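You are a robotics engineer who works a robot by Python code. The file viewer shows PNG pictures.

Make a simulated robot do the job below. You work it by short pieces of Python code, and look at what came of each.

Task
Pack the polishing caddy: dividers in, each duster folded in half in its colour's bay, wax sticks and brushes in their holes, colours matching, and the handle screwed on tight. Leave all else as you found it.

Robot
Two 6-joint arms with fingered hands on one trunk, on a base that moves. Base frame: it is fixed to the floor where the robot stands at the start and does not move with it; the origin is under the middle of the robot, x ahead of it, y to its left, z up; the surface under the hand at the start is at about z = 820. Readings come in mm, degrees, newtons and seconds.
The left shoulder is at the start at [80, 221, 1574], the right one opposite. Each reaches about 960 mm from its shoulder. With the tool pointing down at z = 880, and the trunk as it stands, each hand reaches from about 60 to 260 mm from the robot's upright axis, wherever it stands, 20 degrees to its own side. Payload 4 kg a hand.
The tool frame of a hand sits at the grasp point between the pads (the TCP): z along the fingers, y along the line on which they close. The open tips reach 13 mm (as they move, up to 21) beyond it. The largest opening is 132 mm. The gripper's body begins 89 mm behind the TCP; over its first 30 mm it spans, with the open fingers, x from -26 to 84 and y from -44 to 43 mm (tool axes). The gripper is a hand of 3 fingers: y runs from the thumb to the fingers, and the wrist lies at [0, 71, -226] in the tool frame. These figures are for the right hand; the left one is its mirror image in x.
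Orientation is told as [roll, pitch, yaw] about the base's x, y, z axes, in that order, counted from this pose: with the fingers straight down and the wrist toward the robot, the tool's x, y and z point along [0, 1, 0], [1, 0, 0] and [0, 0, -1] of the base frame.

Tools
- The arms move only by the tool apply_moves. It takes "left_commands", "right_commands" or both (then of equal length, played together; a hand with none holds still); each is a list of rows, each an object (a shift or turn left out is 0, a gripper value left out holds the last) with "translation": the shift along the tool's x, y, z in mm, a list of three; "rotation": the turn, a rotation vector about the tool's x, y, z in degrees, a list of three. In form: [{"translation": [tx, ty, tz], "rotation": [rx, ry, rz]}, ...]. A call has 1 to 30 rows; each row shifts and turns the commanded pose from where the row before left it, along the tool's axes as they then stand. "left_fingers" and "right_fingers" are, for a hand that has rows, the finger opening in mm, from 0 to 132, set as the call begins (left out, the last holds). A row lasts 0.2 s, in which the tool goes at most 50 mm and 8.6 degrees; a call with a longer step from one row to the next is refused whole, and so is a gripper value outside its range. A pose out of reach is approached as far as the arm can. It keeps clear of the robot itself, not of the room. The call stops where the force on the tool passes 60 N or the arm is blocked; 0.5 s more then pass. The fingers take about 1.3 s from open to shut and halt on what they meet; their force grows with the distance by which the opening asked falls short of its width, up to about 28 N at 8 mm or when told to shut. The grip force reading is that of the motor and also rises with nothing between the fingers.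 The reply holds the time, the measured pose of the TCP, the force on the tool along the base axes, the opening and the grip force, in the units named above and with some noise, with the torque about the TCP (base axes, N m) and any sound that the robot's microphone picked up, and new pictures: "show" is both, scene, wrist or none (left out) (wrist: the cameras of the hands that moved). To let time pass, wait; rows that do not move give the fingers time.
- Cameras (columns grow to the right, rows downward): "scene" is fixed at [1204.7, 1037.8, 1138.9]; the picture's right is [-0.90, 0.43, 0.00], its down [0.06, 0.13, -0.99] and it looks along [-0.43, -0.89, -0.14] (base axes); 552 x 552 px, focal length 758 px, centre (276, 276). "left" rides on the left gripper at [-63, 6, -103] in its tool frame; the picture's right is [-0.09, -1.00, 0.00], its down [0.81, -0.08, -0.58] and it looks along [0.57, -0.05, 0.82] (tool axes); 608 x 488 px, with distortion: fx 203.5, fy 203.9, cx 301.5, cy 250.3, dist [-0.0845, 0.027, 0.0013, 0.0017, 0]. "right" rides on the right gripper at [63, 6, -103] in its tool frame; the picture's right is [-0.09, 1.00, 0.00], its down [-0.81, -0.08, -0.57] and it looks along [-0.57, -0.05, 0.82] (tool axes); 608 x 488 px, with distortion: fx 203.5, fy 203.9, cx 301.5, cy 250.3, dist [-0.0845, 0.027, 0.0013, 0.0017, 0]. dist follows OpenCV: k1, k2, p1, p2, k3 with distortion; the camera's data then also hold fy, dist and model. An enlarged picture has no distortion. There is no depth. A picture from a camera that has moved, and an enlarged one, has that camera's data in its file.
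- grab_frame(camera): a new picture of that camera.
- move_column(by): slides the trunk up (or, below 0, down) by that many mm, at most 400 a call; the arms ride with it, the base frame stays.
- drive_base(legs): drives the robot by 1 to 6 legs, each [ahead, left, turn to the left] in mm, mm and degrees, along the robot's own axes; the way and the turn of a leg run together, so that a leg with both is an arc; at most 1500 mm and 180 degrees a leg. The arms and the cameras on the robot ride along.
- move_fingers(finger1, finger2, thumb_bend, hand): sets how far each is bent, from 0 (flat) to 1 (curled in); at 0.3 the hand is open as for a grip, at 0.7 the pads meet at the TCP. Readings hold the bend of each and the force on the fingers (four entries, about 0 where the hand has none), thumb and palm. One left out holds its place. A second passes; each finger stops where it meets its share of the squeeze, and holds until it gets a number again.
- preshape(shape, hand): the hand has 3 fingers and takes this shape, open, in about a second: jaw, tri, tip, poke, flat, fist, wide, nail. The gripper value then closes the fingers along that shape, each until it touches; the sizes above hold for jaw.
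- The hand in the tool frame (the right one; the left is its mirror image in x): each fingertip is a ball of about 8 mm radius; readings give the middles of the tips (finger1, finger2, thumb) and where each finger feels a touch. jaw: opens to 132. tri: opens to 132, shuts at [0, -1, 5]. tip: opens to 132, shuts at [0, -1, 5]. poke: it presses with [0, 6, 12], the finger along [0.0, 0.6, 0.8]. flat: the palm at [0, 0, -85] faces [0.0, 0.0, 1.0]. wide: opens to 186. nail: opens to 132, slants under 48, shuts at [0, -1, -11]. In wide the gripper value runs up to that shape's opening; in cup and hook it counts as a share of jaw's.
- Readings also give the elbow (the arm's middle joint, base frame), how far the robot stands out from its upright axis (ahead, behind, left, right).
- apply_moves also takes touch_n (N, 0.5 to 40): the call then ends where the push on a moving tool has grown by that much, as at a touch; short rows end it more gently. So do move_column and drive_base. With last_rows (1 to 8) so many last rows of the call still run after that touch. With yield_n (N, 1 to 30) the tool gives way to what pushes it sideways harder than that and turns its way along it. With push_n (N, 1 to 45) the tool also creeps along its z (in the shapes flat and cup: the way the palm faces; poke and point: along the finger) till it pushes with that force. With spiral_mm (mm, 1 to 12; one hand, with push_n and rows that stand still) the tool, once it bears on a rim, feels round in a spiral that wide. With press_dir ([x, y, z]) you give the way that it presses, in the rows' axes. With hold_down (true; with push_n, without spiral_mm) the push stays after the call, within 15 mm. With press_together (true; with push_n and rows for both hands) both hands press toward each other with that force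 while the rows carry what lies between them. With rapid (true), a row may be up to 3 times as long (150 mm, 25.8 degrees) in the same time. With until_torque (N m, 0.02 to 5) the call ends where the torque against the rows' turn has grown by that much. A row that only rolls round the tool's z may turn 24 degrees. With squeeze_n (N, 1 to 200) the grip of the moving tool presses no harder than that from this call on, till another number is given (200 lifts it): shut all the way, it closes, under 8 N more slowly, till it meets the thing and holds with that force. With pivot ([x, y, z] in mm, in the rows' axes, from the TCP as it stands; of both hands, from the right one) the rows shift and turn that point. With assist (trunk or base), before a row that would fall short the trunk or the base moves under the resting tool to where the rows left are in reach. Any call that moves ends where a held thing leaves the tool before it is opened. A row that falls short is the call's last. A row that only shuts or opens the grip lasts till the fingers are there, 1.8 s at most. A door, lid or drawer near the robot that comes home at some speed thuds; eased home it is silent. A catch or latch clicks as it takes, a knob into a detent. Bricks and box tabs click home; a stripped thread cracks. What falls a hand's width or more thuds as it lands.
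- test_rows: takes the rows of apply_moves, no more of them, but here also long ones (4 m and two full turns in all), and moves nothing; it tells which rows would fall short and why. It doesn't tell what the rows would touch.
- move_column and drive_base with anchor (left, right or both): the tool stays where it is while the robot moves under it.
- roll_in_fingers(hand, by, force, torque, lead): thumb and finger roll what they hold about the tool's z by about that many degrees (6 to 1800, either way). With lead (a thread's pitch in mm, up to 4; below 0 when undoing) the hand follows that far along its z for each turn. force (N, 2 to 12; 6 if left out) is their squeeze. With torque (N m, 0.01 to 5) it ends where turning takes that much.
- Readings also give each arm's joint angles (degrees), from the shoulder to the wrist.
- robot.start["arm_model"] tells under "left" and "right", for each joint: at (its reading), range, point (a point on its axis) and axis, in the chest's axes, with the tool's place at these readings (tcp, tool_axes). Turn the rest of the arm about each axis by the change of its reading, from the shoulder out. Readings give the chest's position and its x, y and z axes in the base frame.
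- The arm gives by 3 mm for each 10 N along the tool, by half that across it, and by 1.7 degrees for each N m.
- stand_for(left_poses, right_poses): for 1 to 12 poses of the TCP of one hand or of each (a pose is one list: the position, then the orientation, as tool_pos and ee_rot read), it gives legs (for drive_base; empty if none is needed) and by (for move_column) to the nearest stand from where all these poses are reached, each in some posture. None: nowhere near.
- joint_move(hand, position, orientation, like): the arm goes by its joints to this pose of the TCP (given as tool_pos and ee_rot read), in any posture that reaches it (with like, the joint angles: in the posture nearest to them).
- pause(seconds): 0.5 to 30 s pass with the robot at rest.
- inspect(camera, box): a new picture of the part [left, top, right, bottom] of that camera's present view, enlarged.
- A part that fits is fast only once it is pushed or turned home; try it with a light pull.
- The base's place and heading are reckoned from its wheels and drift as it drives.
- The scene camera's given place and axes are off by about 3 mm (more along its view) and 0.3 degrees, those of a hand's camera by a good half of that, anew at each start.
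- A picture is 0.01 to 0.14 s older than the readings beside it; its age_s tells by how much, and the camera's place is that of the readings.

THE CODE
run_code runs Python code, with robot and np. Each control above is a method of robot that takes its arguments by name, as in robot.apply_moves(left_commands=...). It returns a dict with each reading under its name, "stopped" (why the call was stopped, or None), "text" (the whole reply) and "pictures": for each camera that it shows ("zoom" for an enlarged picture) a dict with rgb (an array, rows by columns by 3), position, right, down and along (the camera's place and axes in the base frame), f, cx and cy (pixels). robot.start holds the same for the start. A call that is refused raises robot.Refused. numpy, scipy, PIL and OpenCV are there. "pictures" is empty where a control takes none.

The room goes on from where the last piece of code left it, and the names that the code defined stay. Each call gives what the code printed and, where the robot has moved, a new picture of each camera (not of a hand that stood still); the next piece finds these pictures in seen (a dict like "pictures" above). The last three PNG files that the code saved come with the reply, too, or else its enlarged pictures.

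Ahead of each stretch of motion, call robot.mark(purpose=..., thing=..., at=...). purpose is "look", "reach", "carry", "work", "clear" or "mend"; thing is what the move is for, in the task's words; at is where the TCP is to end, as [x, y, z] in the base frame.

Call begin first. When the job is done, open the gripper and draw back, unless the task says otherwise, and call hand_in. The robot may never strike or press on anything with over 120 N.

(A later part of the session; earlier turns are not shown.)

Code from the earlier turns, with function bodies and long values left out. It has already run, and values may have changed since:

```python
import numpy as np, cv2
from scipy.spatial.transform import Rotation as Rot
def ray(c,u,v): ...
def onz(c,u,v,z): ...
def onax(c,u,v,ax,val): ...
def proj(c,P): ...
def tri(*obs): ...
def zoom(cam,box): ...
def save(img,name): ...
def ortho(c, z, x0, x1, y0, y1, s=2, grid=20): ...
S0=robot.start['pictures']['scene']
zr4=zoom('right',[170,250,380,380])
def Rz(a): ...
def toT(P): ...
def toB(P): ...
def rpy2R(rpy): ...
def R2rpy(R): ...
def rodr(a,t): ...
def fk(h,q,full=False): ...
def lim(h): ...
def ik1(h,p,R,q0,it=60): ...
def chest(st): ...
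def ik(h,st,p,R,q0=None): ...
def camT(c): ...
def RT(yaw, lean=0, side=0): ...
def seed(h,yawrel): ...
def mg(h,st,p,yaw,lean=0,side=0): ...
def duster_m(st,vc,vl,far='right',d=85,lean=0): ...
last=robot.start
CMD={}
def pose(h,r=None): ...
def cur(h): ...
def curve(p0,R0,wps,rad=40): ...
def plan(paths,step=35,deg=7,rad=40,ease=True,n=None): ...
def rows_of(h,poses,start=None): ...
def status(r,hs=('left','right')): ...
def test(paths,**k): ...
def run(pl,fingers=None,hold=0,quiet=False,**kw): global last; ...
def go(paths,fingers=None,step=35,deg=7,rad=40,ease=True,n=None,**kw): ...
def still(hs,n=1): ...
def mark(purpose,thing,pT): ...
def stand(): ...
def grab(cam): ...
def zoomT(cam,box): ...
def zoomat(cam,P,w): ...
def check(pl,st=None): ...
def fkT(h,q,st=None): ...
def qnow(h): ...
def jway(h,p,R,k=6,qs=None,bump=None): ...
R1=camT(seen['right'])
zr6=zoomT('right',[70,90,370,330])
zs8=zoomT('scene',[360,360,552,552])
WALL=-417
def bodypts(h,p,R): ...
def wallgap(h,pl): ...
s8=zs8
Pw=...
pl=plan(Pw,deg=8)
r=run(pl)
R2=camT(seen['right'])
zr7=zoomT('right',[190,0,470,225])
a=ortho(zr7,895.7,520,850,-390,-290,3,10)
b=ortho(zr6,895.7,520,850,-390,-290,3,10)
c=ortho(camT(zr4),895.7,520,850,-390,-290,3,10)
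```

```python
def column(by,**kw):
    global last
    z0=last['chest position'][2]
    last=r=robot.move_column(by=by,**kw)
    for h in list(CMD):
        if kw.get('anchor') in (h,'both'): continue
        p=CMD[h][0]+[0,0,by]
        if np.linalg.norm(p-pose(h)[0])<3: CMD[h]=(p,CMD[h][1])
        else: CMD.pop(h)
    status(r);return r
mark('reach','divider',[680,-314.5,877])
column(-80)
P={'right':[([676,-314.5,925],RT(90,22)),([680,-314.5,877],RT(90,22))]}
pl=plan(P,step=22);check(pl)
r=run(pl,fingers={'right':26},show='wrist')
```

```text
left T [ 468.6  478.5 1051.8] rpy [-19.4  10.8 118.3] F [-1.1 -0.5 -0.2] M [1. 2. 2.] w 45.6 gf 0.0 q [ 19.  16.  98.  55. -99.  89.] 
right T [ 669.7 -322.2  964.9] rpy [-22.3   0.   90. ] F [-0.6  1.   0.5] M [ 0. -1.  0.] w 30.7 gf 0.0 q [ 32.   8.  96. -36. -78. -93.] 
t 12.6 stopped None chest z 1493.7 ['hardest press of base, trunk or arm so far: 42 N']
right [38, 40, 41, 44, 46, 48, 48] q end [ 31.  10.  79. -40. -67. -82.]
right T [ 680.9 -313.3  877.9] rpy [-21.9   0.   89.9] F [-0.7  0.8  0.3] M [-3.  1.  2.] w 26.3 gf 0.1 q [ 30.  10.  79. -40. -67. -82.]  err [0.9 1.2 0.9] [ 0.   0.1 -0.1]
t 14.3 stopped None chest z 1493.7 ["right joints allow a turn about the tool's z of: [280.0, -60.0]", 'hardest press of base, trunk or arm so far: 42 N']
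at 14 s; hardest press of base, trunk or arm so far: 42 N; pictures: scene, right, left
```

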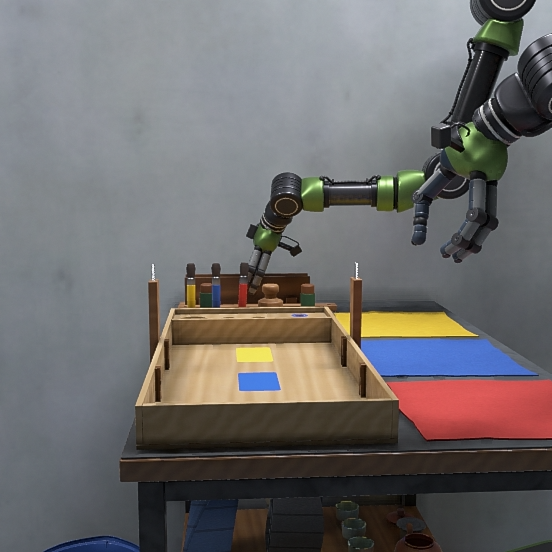

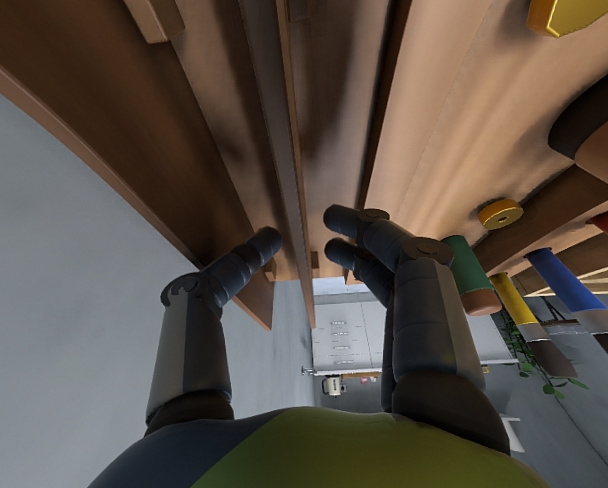

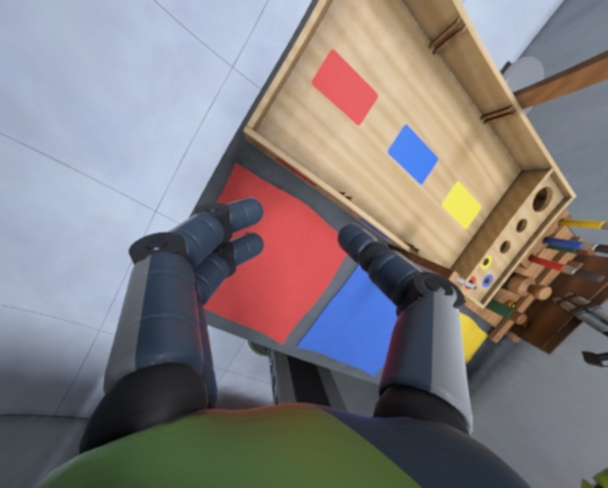

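```python
p,R=cur('right')
r=go({'right':[(p+[0,-0.7,0],R)]},fingers={'right':0},hold=3)
print(r['right_finger forces'],r['right_fingertips'])
mark('carry','divider',[675,-290,1030])
if r['right_grip_width']>1:
    p,R=cur('right')
    pl=plan({'right':[(p+[0,0,60],R),([675,-290,1030],R)]},step=25);check(pl)
    r=run(pl);print(r['right_finger forces'])
```

```text
right T [ 681.  -313.4  877.5] rpy [-21.9  -0.2  90. ] F [ 0.5 -0.4  0.1] M [ 0. -1.  4.] w 2.3 gf 28.3 q [ 30.  10.  79. -40. -67. -82.]  err [1.  1.8 0.5] [0.2 0.1 0. ]
t 16.0 stopped None chest z 1493.7 ["right joints allow a turn about the tool's z of: [280.0, -60.0]", 'hardest press of base, trunk or arm so far: 42 N']
[13.3, 13.7, 0.1, 0.0, 26.8, 0.0] [[11.2, 8.8, 4.4], [-11.9, 10.6, 4.9], [0.1, -7.4, 3.0]]
right [47, 45, 42, 39, 36, 33, 30, 28, 27] q end [ 27.  11. 103. -38. -88. -95.]
right T [ 674.8 -288.3 1031. ] rpy [-21.9   0.   90. ] F [ 0.3 -0.2 -0.6] M [3. 1. 2.] w 2.3 gf 28.6 q [ 27.  11. 104. -38. -89. -96.]  err [-0.2  1.7  1. ] [-0.   0.1 -0. ]
t 18.3 stopped None chest z 1493.7 ["right joints allow a turn about the tool's z of: [40.0, -70.0]", 'hardest press of base, trunk or arm so far: 42 N']
[13.6, 13.4, 0.0, 0.0, 26.8, 0.0]
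at 18 s; hardest press of base, trunk or arm so far: 42 N; pictures: scene, right
```

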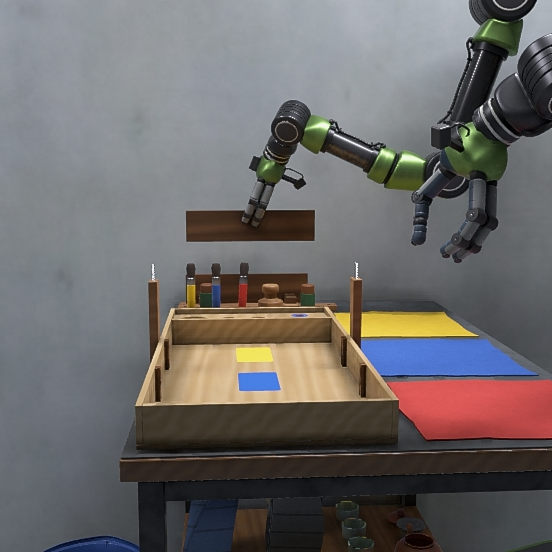

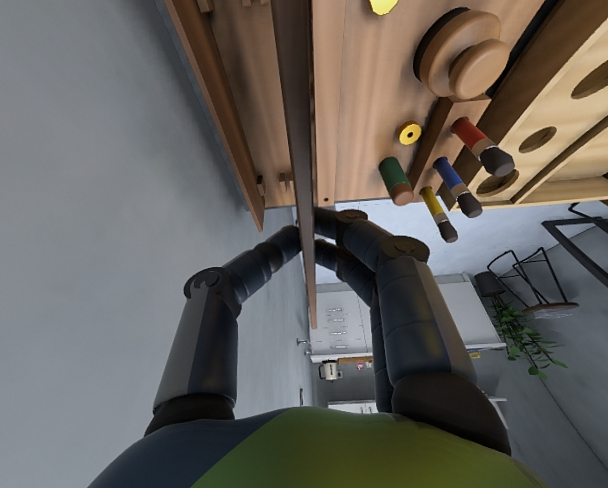

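```python
def drive(du,dv,**kw):
    global last
    st0=stand();a=Rz(-st0[2])@np.array([du,dv,0.])
    last=r=robot.drive_base(legs=[[float(a[0]),float(a[1]),0]],**kw)
    CMD.clear();status(r);print(np.round(stand(),1));return r
mark('carry','divider',[675,-50,1030])
r=drive(0,240)
```

```text
left T [ 467.7  719.7 1050.2] rpy [-19.3  10.9 118.3] F [-0.4  0.   0.3] M [1. 0. 0.] w 45.6 gf 0.1 q [ 19.  16.  98.  55. -99.  89.] 
right T [ 678.   -46.5 1031.4] rpy [-21.9   0.1  90.4] F [-0.6 -0.1 -0.1] M [-2. -1.  2.] w 2.8 gf 28.0 q [ 27.  11. 104. -38. -89. -96.] 
t 20.6 stopped None chest z 1493.9 ['hardest press of base, trunk or arm so far: 42 N']
[   2.4  234.6   21.8 1493.9]
at 21 s; hardest press of base, trunk or arm so far: 42 N; pictures: scene, right, left
```

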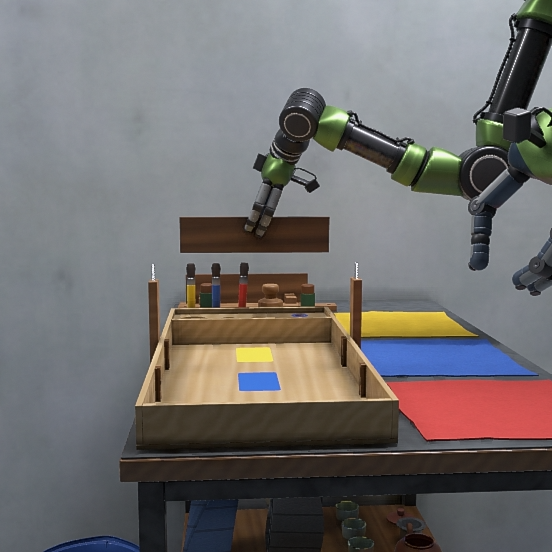

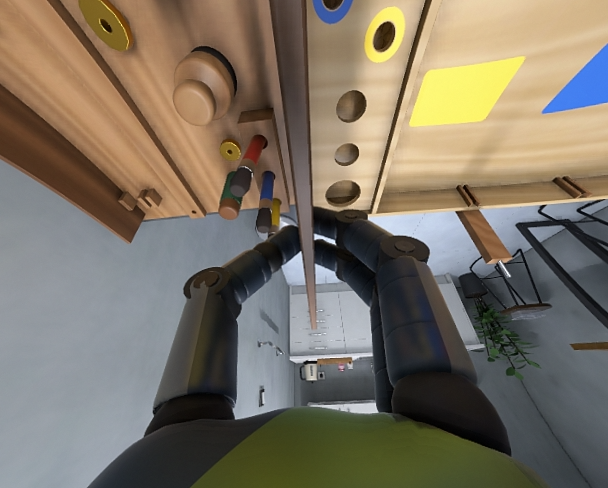

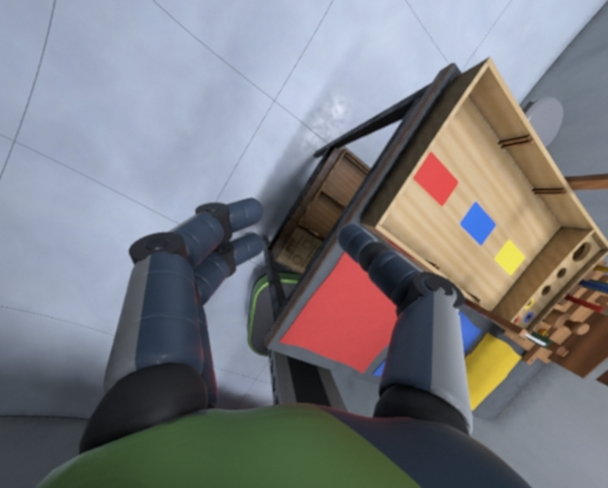

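```python
zl5=zoomT('left',[220,230,370,380])
zs9=zoomT('scene',[170,150,340,320])
zr8=zoomT('right',[300,0,608,247])
save(np.hstack([ortho(zr8,872.5,600,860,-60,420,1.6,20)]),'a.png');save(zl5['rgb'],'b.png');save(zs9['rgb'],'c.png')
```

```text
at 21 s; hardest press of base, trunk or arm so far: 42 N; pictures: a.png, b.png, c.png
```

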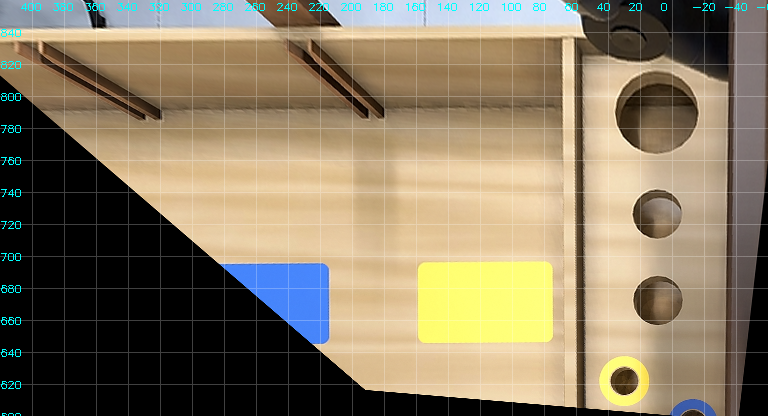

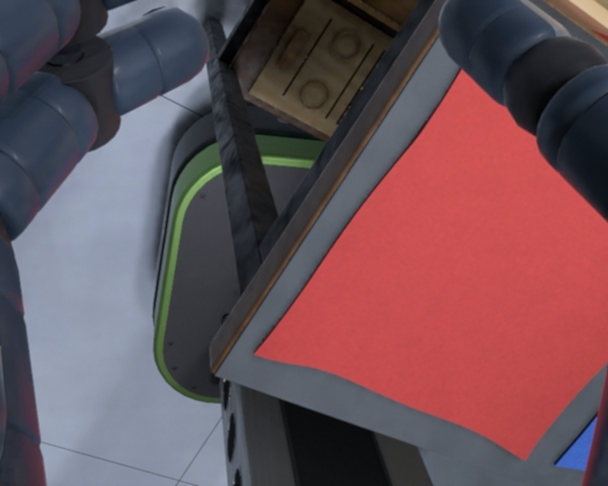

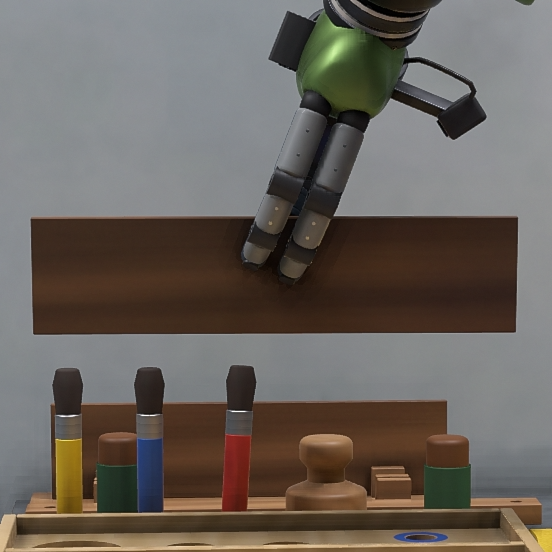

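```python
print('base',[np.round(onz(zl5,*p,235)[:2]) for p in [(175,385),(155,330),(170,240),(190,185),(225,160),(315,160)]],'leg foot',onz(zl5,213,22,0))
for v in (-44,-48):
    print(v,[onax(zs9,*p,1,v) for p in [(31.5,218),(517,218),(33,334),(515,332)]])
print(pose('right')[0])
zr9=zoomT('right',[250,200,380,340])
zr10=zoomT('right',[440,160,520,225])
zr11=zoomT('right',[528,150,608,215])
```

```text
base [array([-265.,  338.]), array([-180.,  424.]), array([-21., 486.]), array([ 77., 507.]), array([140., 480.]), array([207., 351.])] leg foot [282.2 572.5   0. ]
-44 [array([ 819.4,  -44. , 1049.5]), array([ 532.8,  -44. , 1048.3]), array([819.7, -44. , 981.2]), array([533.4, -44. , 980.2])]
-48 [array([ 819.6,  -48. , 1049.3]), array([ 532.3,  -48. , 1048.1]), array([819.9, -48. , 980.7]), array([532.8, -48. , 979.8])]
[ 678.   -46.5 1031.4]
at 21 s; hardest press of base, trunk or arm so far: 42 N; pictures: 051_zoom.png, 052_zoom.png, 053_zoom.png
```

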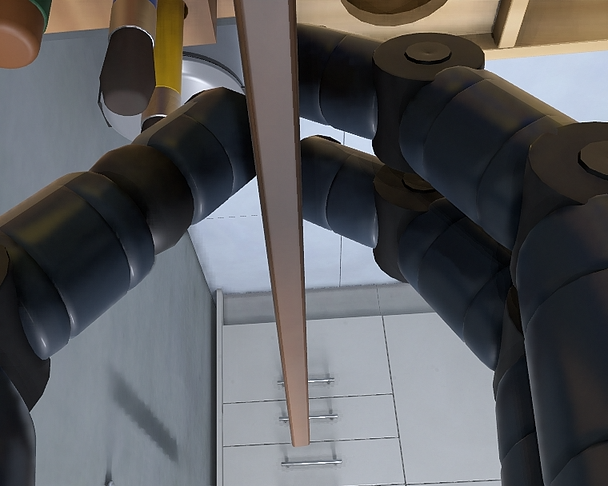

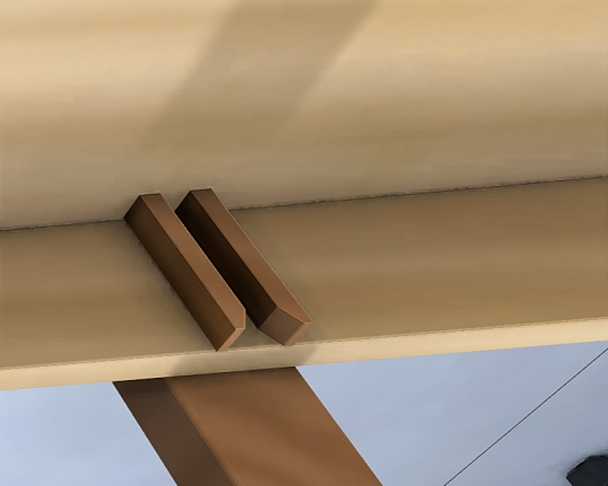

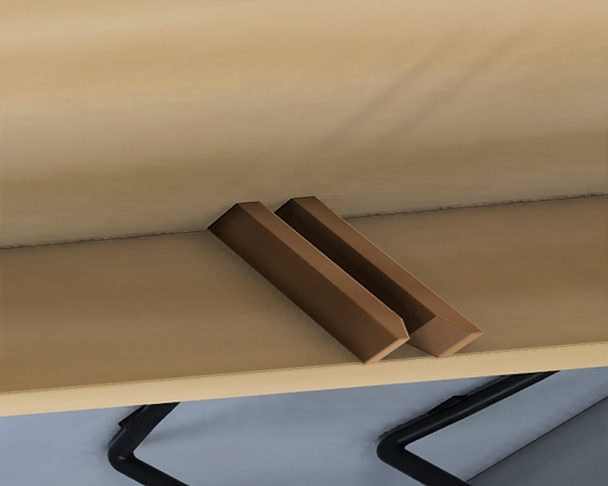

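```python
def RY(a,R): return Rz(a)@R
R90=RT(90,22)
P={'right':[([686,150,1058],RY(14,R90)),([688,330,1058],RY(14,R90),50),([688,393,1000],RY(4,R90)),([688,395,940],R90)]}
pl=plan(P,step=35);check(pl);test(P,step=35)
for p,R in pl['right']:
    D=R@R90.T;print(np.round(p+D@[-145.5,0,-51]),np.round(p+D@[141.5,0,-51]))
```

```text
right [25, 24, 23, 21, 20, 19, 18, 16, 14, 13, 12, 12, 10, 11, 13, 16, 17] q end [-21.  39.  44. -42. -98. -40.]
every row is in reach
right fingertips at the last pose, as now bent (base frame): [[780.0, 123.0, 931.0], [801.0, 115.0, 940.0], [784.0, 104.0, 937.0]]
[533. -38. 982.] [820. -32. 982.]
[534. -17. 986.] [821.  -2. 985.]
[536.  11. 990.] [822.  37. 990.]
[538.  38. 995.] [822.  76. 994.]
[540.  66. 999.] [823. 116. 999.]
[ 543.   94. 1003.] [ 823.  155. 1003.]
[ 545.  124. 1006.] [ 823.  193. 1006.]
[ 545.  158. 1007.] [ 824.  227. 1007.]
[ 546.  192. 1007.] [ 824.  261. 1007.]
[ 546.  226. 1007.] [ 825.  295. 1007.]
[ 546.  260. 1006.] [ 825.  329. 1006.]
[547. 293. 999.] [825. 361. 999.]
[545. 332. 982.] [827. 381. 982.]
[543. 366. 957.] [829. 394. 957.]
[543. 387. 926.] [829. 399. 926.]
[543. 393. 901.] [829. 397. 901.]
[542. 395. 889.] [830. 395. 889.]
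at 21 s; hardest press of base, trunk or arm so far: 42 N; pictures: scene
```

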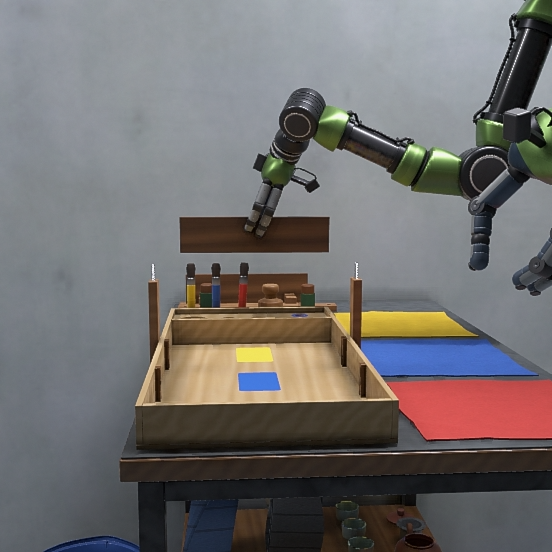

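```python
P={'right':[([686,150,1058],RY(14,R90)),([688,330,1058],RY(14,R90),50),([688,393,1000],RY(4,R90)),([688,395,933],R90)]}
mark('carry','divider',[688,395,877])
r=go(P,step=35)
za=zoomat('scene',[830,393,875],92);zb=zoomat('scene',[542,393,875],92);zc=zoomat('right',[828,395,875],90);zd=zoomat('left',[545,395,875],100)
save(np.hstack([za['rgb'],zb['rgb']]),'a.png');save(zc['rgb'],'b.png');save(zd['rgb'],'c.png')
```

```text
right T [688.1 391.8 932.4] rpy [-22.   0.  90.] F [ 0.3  0.  -0.2] M [ 2. -0. -3.] w 2.6 gf 28.1 q [-20.  38.  45. -42. -98. -40.]  err [ 0.1 -3.2 -0.6] [-0.  0.  0.]
t 25.1 stopped None chest z 1492.9 ["right joints allow a turn about the tool's z of: [220.0, -120.0]", 'hardest press of base, trunk or arm so far: 42 N']
at 25 s; hardest press of base, trunk or arm so far: 42 N; pictures: scene, right, a.png, b.png, c.png
```

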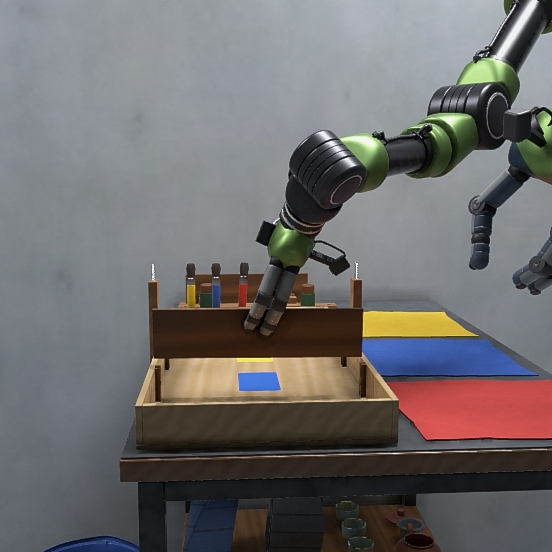

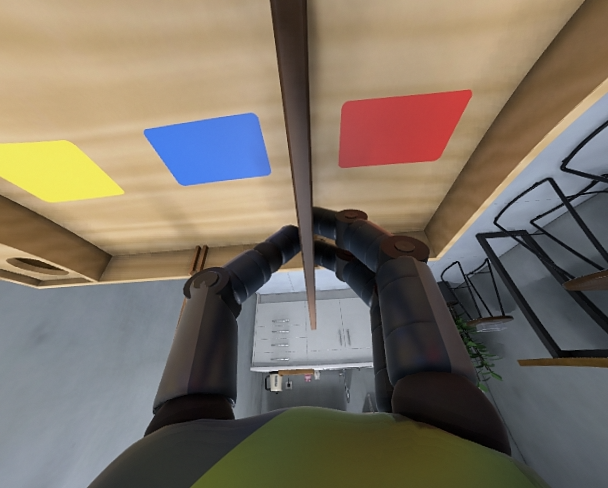

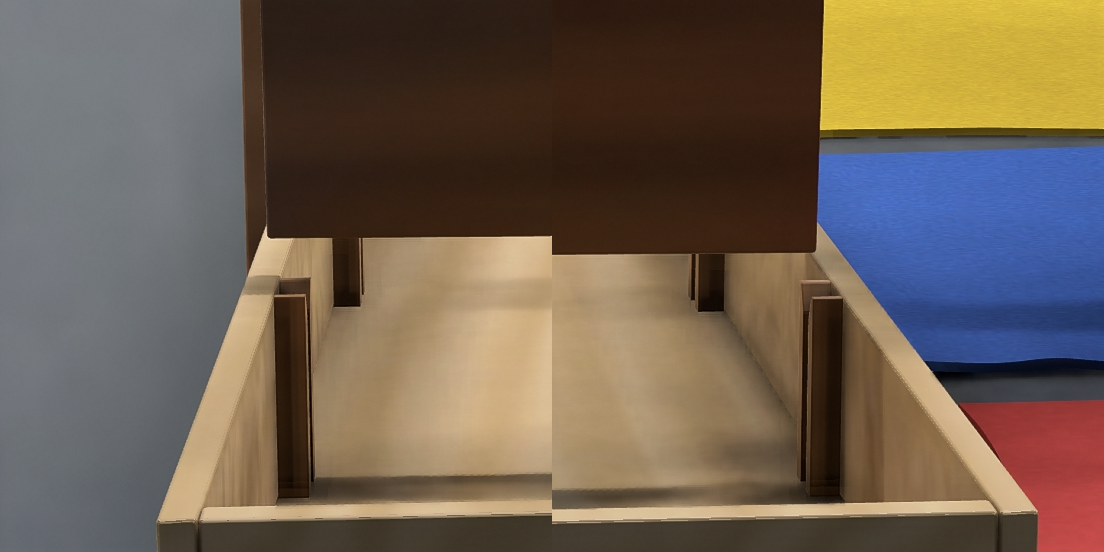

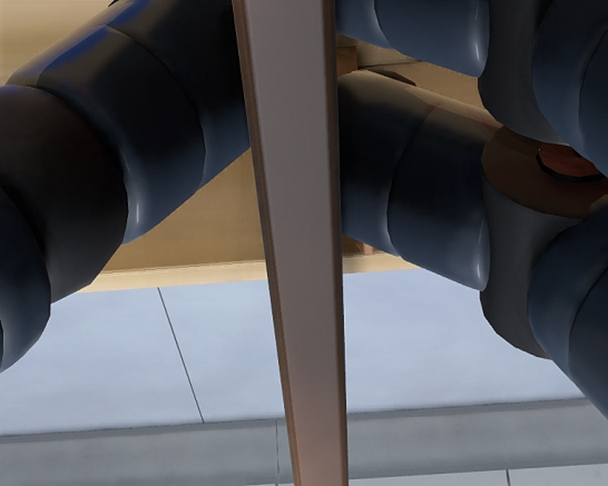

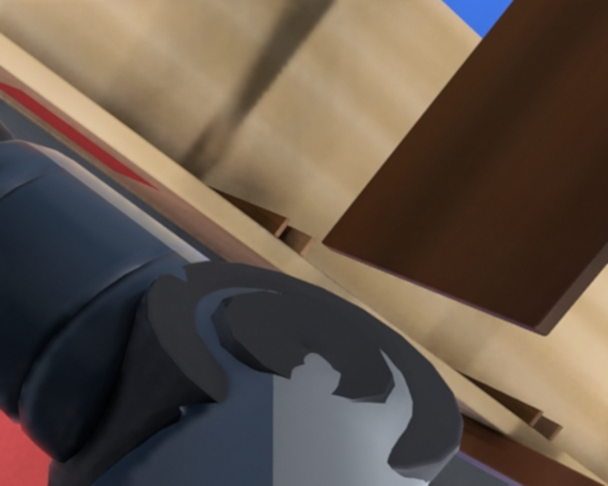

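```python
print('div near corner',tri((zb,264,252),(zd,324,243)))
print('rib +v',tri((zb,260,297),(zd,276,234)),'rib -v',tri((zb,250,281),(zd,311,237)))
print('div far corner (v=395)',onax(za,268,237,1,395),'rib',onz(za,274,296,872.5),onz(za,279,279,872.5))
print('near: wall',onz(zb,291,297,872.5),onz(zb,281,281,872.5), 'corner',onax(zb,264,252,1,395))
ze=zoomat('right',[828,393,950],90)
zf=zoomT('right',[130,0,480,280])
ztop=pose('right')[0][2]+17.5
print('far rib outer',onz(zc,372,255,872.5),onz(zc,363,254,872.5))
save(np.hstack([ortho(zf,825,560,840,260,520,2.5,10),ortho(zf,ztop,560,840,370,420,2.5,10)]),'a.png');save(ze['rgb'],'b.png')
print('patches scene',[onz(s,*p,825) for s,p in[(camT(S0),(238,373)),(camT(S0),(240,390))]])
```

```text
div near corner (array([547.2, 396.9, 882.7]), array([0.5, 0.5]))
rib +v (array([545.7, 399.1, 870.7]), array([2.6, 2.6])) rib -v (array([548.9, 391.9, 874.1]), array([0.2, 0.2]))
div far corner (v=395) [832.6 395.  884.7] rib [831.  401.  872.5] [831.2 385.9 872.5]
near: wall [541.  400.4 872.5] [540.6 385.8 872.5] corner [546.4 395.  881.8]
far rib outer [839.2 407.3 872.5] [838.5 405.5 872.5]
patches scene [array([715.9, 258.3, 825. ]), array([714.8, 350.8, 825. ])]
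at 25 s; hardest press of base, trunk or arm so far: 42 N; pictures: a.png, b.png
```

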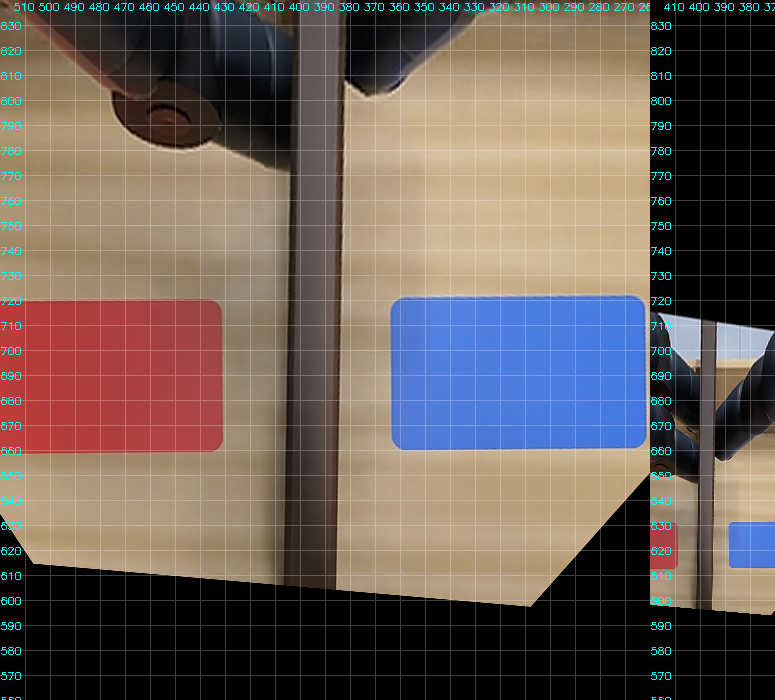

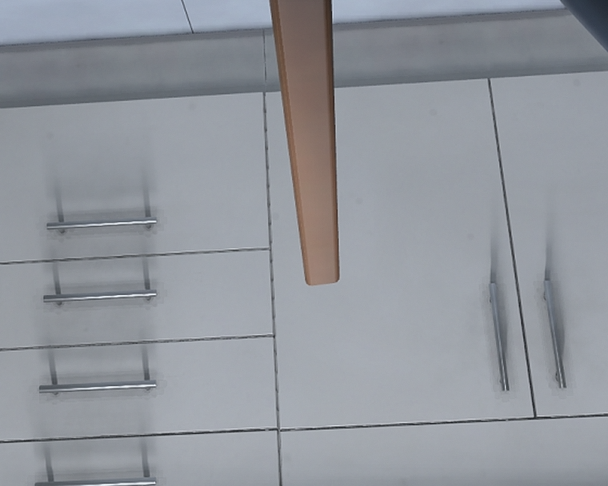

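```python
zg=zoomat('scene',[545,395,918],100)
zh=zoomat('left',[545,395,915],102)
print('far top corner in right cam',[onax(ze,*p,0,836) for p in[(306,285),(339,282)]])
save(np.hstack([zg['rgb'][:486],zh['rgb']]),'a.png')
```

```text
far top corner in right cam [array([836. , 391.9, 955. ]), array([836. , 397.6, 954.8])]
at 25 s; hardest press of base, trunk or arm so far: 42 N; pictures: a.png
```

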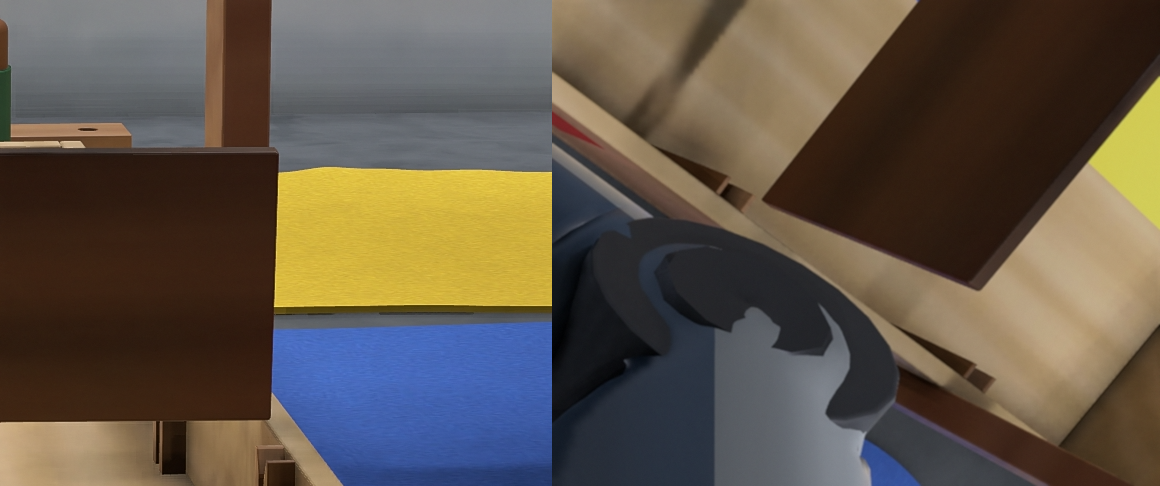

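```python
print('top',tri((zg,279,153),(zh,970-552,284)),'bot',tri((zg,271,419),(zh,762-552,200)))
print('ribs L',[onz(zh,p[0]-552,p[1],872.5) for p in[(729,178),(717,195),(752,194),(742,209)]])
print('L corner at z',[onz(zh,762-552,200,z) for z in(881,882,883)])
```

```text
top (array([546.8, 401.2, 951.3]), array([0.4, 0.4])) bot (array([547. , 397.6, 882.8]), array([0.3, 0.3]))
ribs L [array([548.8, 403.1, 872.5]), array([541.8, 402.8, 872.5]), array([549.2, 389.8, 872.5]), array([543.1, 389.2, 872.5])]
L corner at z [array([547.7, 395. , 881. ]), array([547.4, 396.3, 882. ]), array([547.2, 397.6, 883. ])]
at 25 s; hardest press of base, trunk or arm so far: 42 N; pictures: none, as the robot has not moved
```

```python
def adj(h,d=(0,0,0),rv=(0,0,0),about=None):
    p,R=cur(h);Q=Rot.from_rotvec(rv,degrees=True).as_matrix()
    c=p if about is None else np.array(about,float)
    return (c+Q@(p-c)+np.array(d,float),Q@R)
r=go({'right':[adj('right',(-3.5,2,-6),(3,0,1.5))]},n=2)
za=zoomat('scene',[830,393,875],92);zb=zoomat('scene',[542,393,875],92);zc=zoomat('right',[828,395,875],90);zd=zoomat('left',[545,395,875],100)
save(np.hstack([za['rgb'],zb['rgb']]),'a.png');save(zc['rgb'],'b.png');save(zd['rgb'],'c.png')
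```

```text
right T [685.  394.7 925.8] rpy [-22.1  -3.   91.4] F [ 0.6 -0.2 -1. ] M [ 1. -1.  1.] w 2.6 gf 28.5 q [-20.  36.  49. -41. -96. -41.]  err [ 0.5 -2.3 -1.2] [ 0.  -0.1 -0.1]
t 26.0 stopped None chest z 1492.9 ["right joints allow a turn about the tool's z of: [230.0, -120.0]", 'hardest press of base, trunk or arm so far: 42 N']
at 26 s; hardest press of base, trunk or arm so far: 42 N; pictures: scene, right, a.png, b.png, c.png
```

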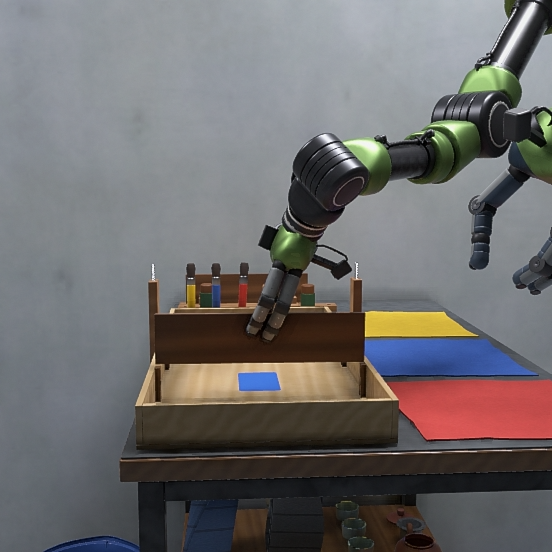

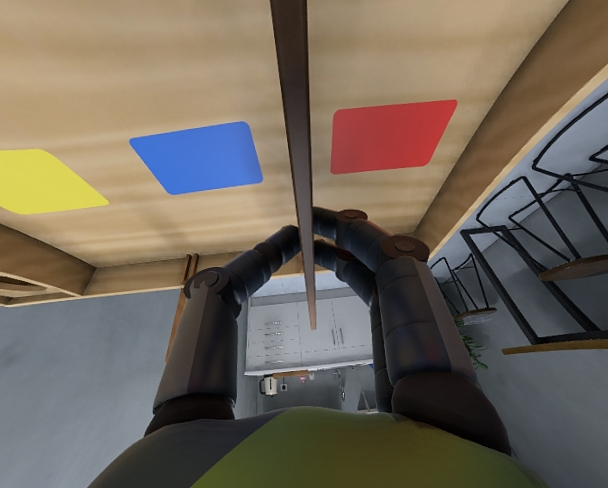

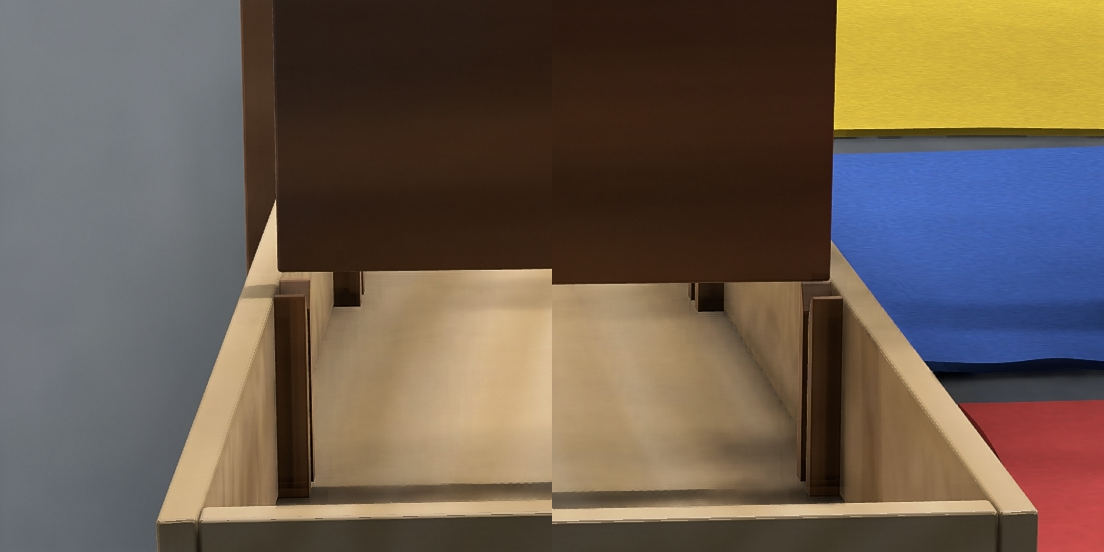

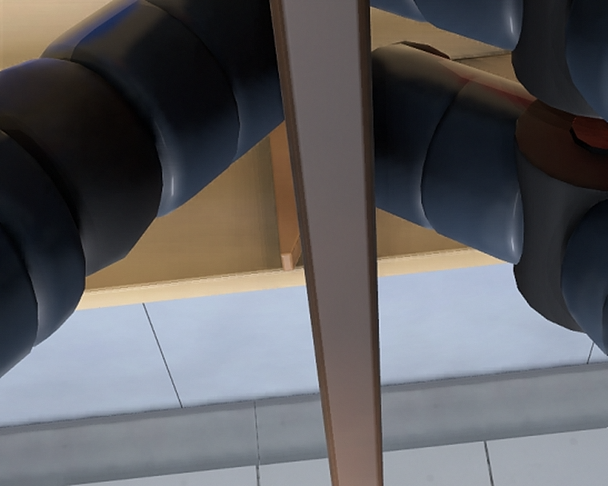

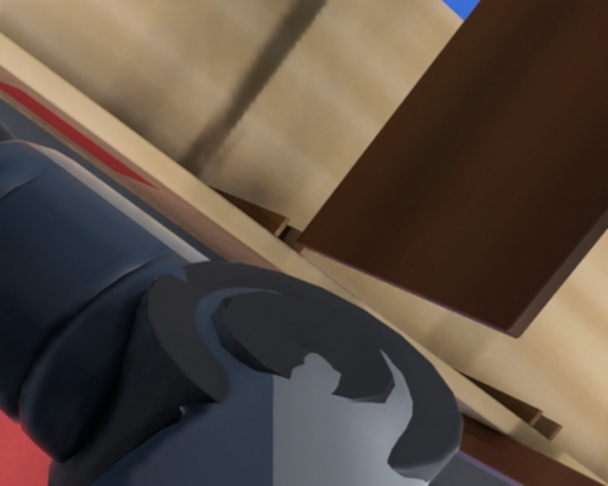

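```python
print('far',onax(za,278.5,271,1,395.5),'near',onax(zb,829.5-552,280,1,395.5))
print('L',onz(zd,298,245,875),onz(zd,298,245,874))
print('far rib -v outer',onz(zc,282,270,872.5),'cam',zc['position'])
ze=zoomat('right',[828,393,945],90)
zf=zoomT('right',[130,0,480,280])
save(np.hstack([ortho(zf,825,560,840,330,470,2.5,10),ortho(zf,pose('right')[0][2]+21,560,840,370,420,2.5,10),ortho(ze,pose('right')[0][2]+21,560,840,370,420,2.5,10)]),'a.png')
```

```text
far [830.4 395.5 876.9] near [543.2 395.5 875.3]
L [543.8 395.7 875. ] [544.  394.5 874. ]
far rib -v outer [841.2 389.1 872.5] cam [588.4 395.2 999.1]
at 26 s; hardest press of base, trunk or arm so far: 42 N; pictures: a.png
```

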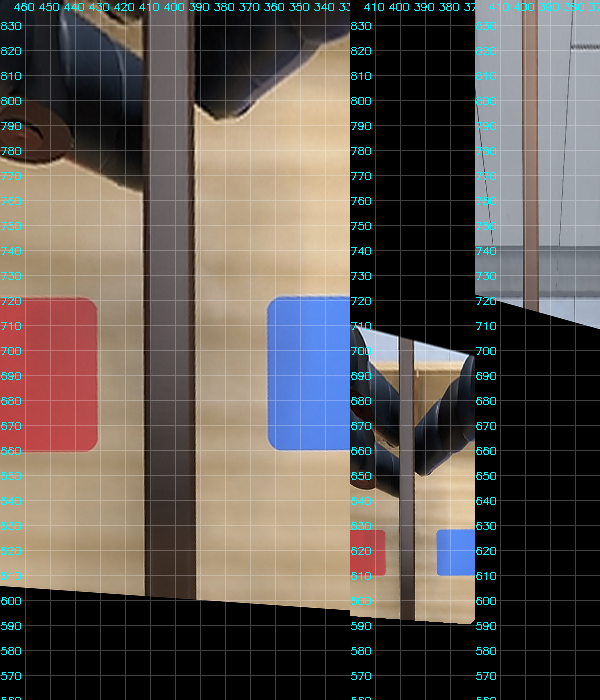

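```python
mark('work','divider',[684,396,874])
p,R=cur('right');p=p+[-0.8,1,0]
pl={'right':[(p+[0,0,-d],R) for d in (1,4,7,11,15,20,25,30,35,40,44,48,51,54)]}
r=run(pl,touch_n=7)
za=zoomat('scene',[830,393,860],92);zb=zoomat('scene',[542,393,860],92);zd=zoomat('left',[545,395,875],100)
save(np.hstack([za['rgb'],zb['rgb']]),'a.png');save(zd['rgb'],'c.png')
```

```text
right T [685.  395.7 875.5] rpy [-22.1  -3.   91.4] F [ 0.8 -3.3  2.1] M [ 2.  1. -3.] w 3.3 gf 28.1 q [-20.  41.  31. -40. -86. -33.] 
t 29.6 stopped stopped in row 14 (right hand): the force on the tool changed by as much as was asked; the commanded pose now lies on the row's line, as far along as the tool got chest z 1492.7 ["right joints allow a turn about the tool's z of: [30.0, -120.0]", 'hardest press of base, trunk or arm so far: 42 N', "stopped in row 14 (right hand): the force on the tool changed by as much as was asked; the commanded pose now lies on the row's line, as far along as the tool got"]
at 30 s; hardest press of base, trunk or arm so far: 42 N; pictures: scene, right, a.png, c.png
```

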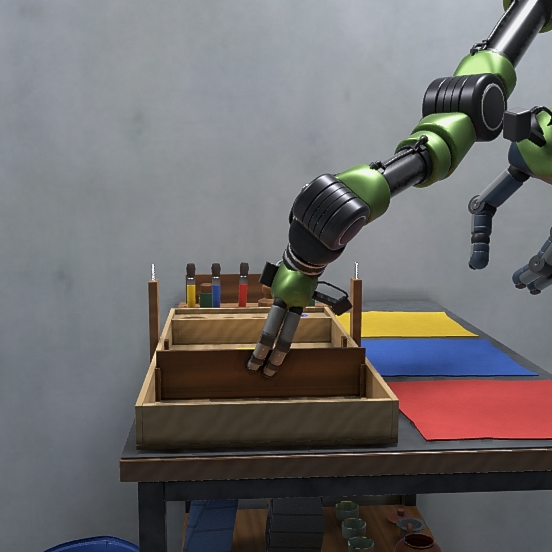

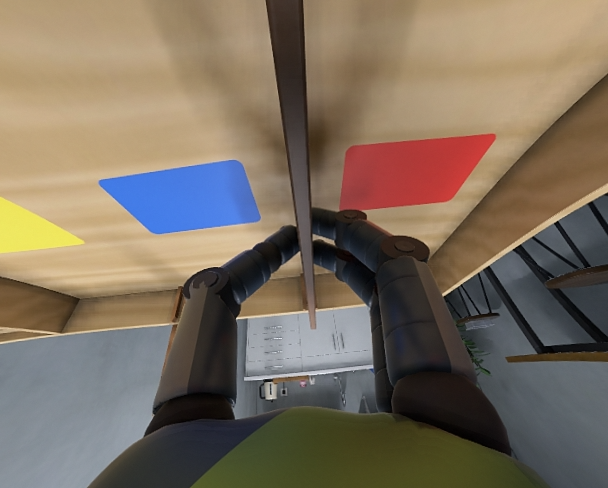

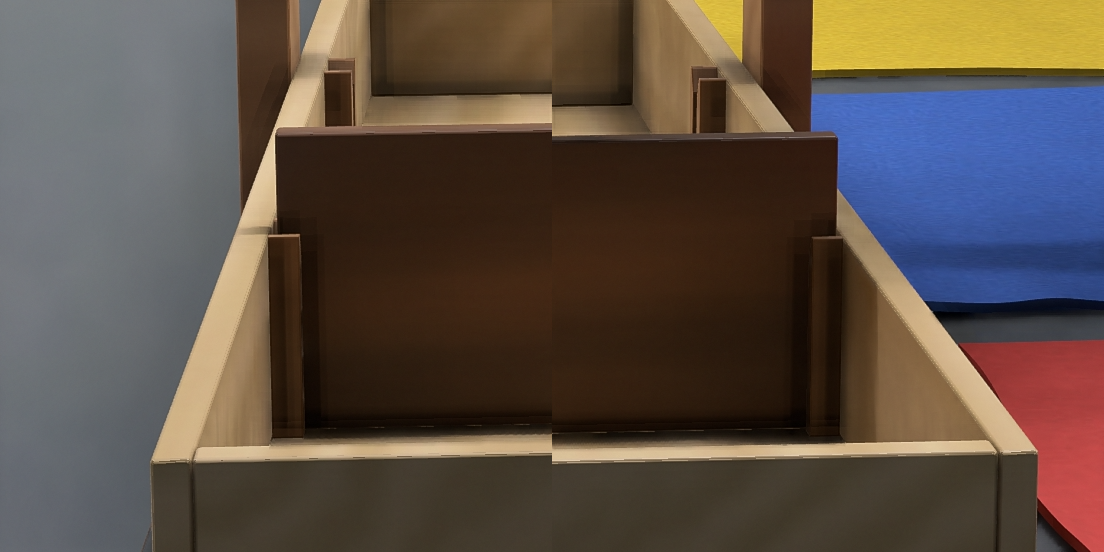

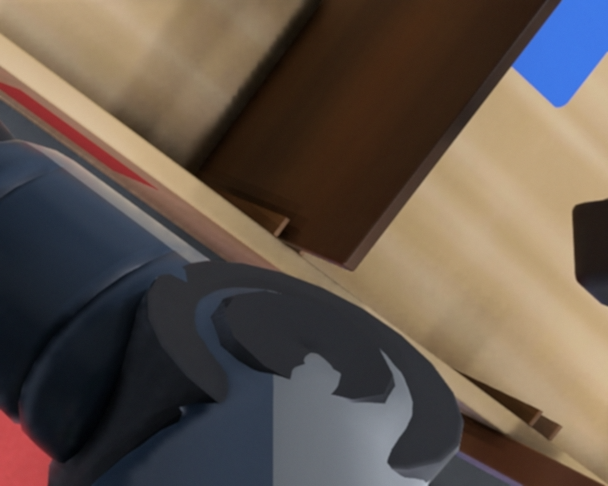

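```python
p,R=cur('right')
r=run({'right':[(p+[0,-0.3,-d],R) for d in (1,2,3,4)]},touch_n=10)
mark('clear','divider',[685,395,930])
r=run(still(['right'],2),fingers={'right':24})
print('wall foot R2',[onz(R2,*p,0) for p in [(299,230),(307,275)]], R2['position'])
save(cv2.resize(R2['rgb'][170:330,220:380],None,fx=4,fy=4,interpolation=cv2.INTER_CUBIC),'a.png')
save(cv2.resize(R1['rgb'][0:160,260:420],None,fx=4,fy=4,interpolation=cv2.INTER_CUBIC),'b.png')
print(r['right_fingertips'])
```

```text
right T [685.3 395.9 875.1] rpy [-22.2  -3.   91.2] F [-2.2 -5.2  9. ] M [-3.  3. -2.] w 3.7 gf 28.4 q [-20.  42.  29. -41. -85. -32.]  err [0.2 0.5 3.6] [ 0.  -0.1 -0.2]
t 30.9 stopped None chest z 1493.7 ["right joints allow a turn about the tool's z of: [20.0, -120.0]", 'hardest press of base, trunk or arm so far: 42 N']
right T [685.3 396.3 875.2] rpy [-22.1  -3.   91.2] F [-0.1  0.1  0.1] M [ 1. -1. -1.] w 24.5 gf 0.1 q [-20.  41.  31. -40. -86. -33.]  err [0.3 0.9 3.7] [ 0.   0.  -0.2]
t 33.0 stopped None chest z 1493.9 ["right joints allow a turn about the tool's z of: [70.0, -120.0]", 'hardest press of base, trunk or arm so far: 42 N']
wall foot R2 [array([1976.6, -417.1,    0. ]), array([2886.8, -403.2,    0. ])] [ 573.9 -315.5 1116.4]
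[[12.0, 19.0, 4.5], [-11.6, 20.7, 5.6], [-0.3, -22.0, 4.1]]
at 33 s; hardest press of base, trunk or arm so far: 42 N; pictures: scene, right, a.png, b.png
```

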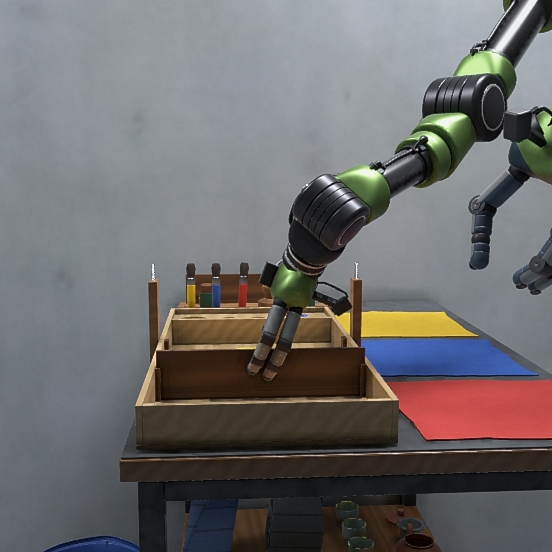

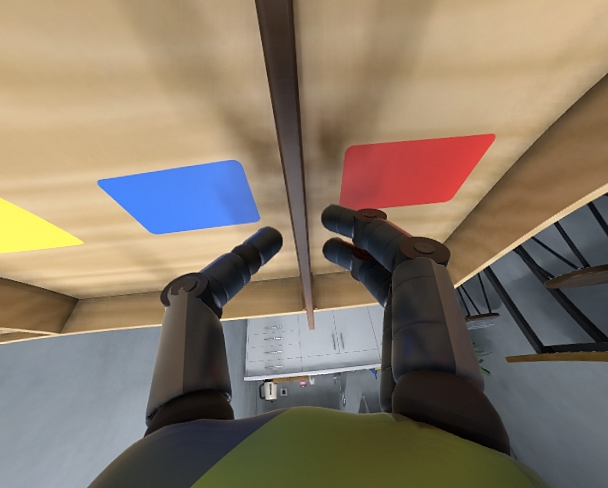

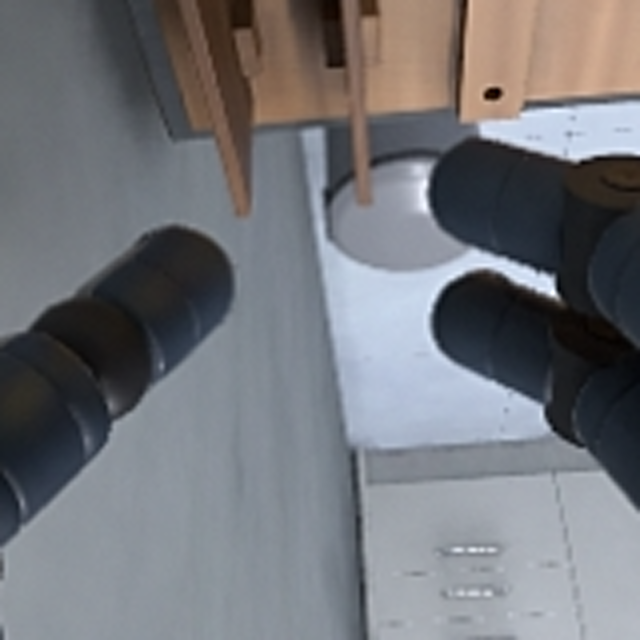

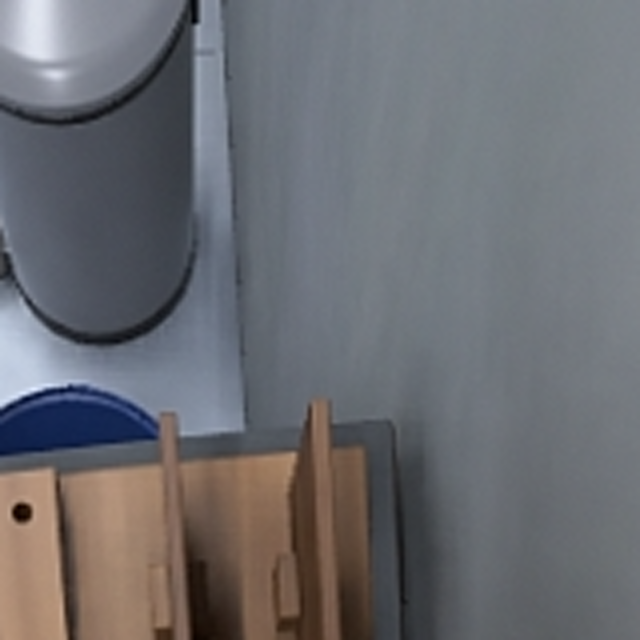

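```python
CMD.pop('right',None)
print([onz(R2,*p,0) for p in [(295,203),(301,245),(306.5,281)]],[onz(R1,*p,0) for p in [(316,0),(321,108)]])
camtool={'position':np.array([63,6,-103.]),'right':np.array([-0.09,1,0]),'down':np.array([-0.81,-0.08,-0.57]),'along':np.array([-0.57,-0.05,0.82]),'f':203.5,'fy':203.9,'cx':301.5,'cy':250.3,'dist':[-0.0845,0.027,0.0013,0.0017,0]}
for n,p in dict(tip=(266,228),tipout=(250,240),kn=(162,295),kn2=(160,305),mid=(152,370),base=(147,420),base2=(143,432),fkn=(452,255),fmid=(475,340),fbase=(487,392),fb2=(510,440)).items():
    print(n,onax(camtool,*p,0,0),onax(camtool,*p,0,12))
```

```text
[array([1650.8, -416.2,    0. ]), array([2212. , -419.9,    0. ]), array([3067.6, -421.1,    0. ])] [array([1762.2, -423.8,    0. ]), array([1243.9, -419. ,    0. ])]
tip [  0.  -23.3  16.5] [ 12.  -17.7  -6.2]
tipout [  0.  -31.5   2.8] [ 12.  -24.3 -17.4]
kn [  0.  -65.6 -40. ] [ 12.  -51.9 -52. ]
kn2 [  0.  -63.  -46.1] [ 12.  -49.8 -56.9]
mid [  0.  -49.4 -73.8] [ 12.  -38.8 -79.4]
base [  0.  -42.5 -86.8] [ 12.  -33.3 -89.9]
base2 [  0.  -41.9 -89.2] [ 12.  -32.8 -91.8]
fkn [  0.   74.5 -25.7] [ 12.   61.5 -40.5]
fmid [ -0.   55.9 -68.9] [ 12.   46.4 -75.4]
fbase [  0.   49.1 -82.9] [ 12.   40.9 -86.8]
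fb2 [ -0.   46.9 -91.7] [ 12.   39.1 -93.8]
at 33 s; hardest press of base, trunk or arm so far: 42 N; pictures: none, as the robot has not moved
```

```python
p,R=cur('right')
Rg=RT(90,22,-4)
P={'right':[(p+[0,0,65],R,25),([685,250,985],RT(93,24)),([680,-60,1000],RT(90,22)),([676,-280,985],Rg),([674,-354,935],Rg)]}
pl=plan(P,step=42);check(pl);print(wallgap('right',pl))
mark('reach','divider',[680,-362,877])
r=run(pl)
zr7=zoomT('right',[190,0,470,225]);zr7b=zoomT('right',[220,180,420,340])
save(np.hstack([ortho(zr7,896,580,850,-400,-300,3,10),ortho(zr7b,896,580,850,-400,-300,3,10)]),'a.png')
```

```text
right [28, 21, 16, 14, 14, 15, 16, 17, 20, 22, 24, 27, 29, 32, 36, 40, 44, 47, 52, 51, 49, 48] q end [  59.   26.   64.  -29.  -50. -109.]
[761, 760, 735, 698, 660, 622, 582, 541, 500, 459, 418, 377, 336, 295, 255, 215, 175, 134, 95, 59, 33, 21]
right T [ 675.6 -353.8  929.4] rpy [-21.7   3.7  90.2] F [ 0.3 -0.4  0. ] M [3. 1. 1.] w 24.5 gf 0.1 q [  60.   27.   63.  -29.  -49. -109.]  err [ 1.6  0.2 -5.6] [0.3 0.3 0.2]
t 38.7 stopped None chest z 1493.8 ["right joints allow a turn about the tool's z of: [90.0, -40.0]", 'hardest press of base, trunk or arm so far: 42 N']
at 39 s; hardest press of base, trunk or arm so far: 42 N; pictures: scene, right, a.png
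```

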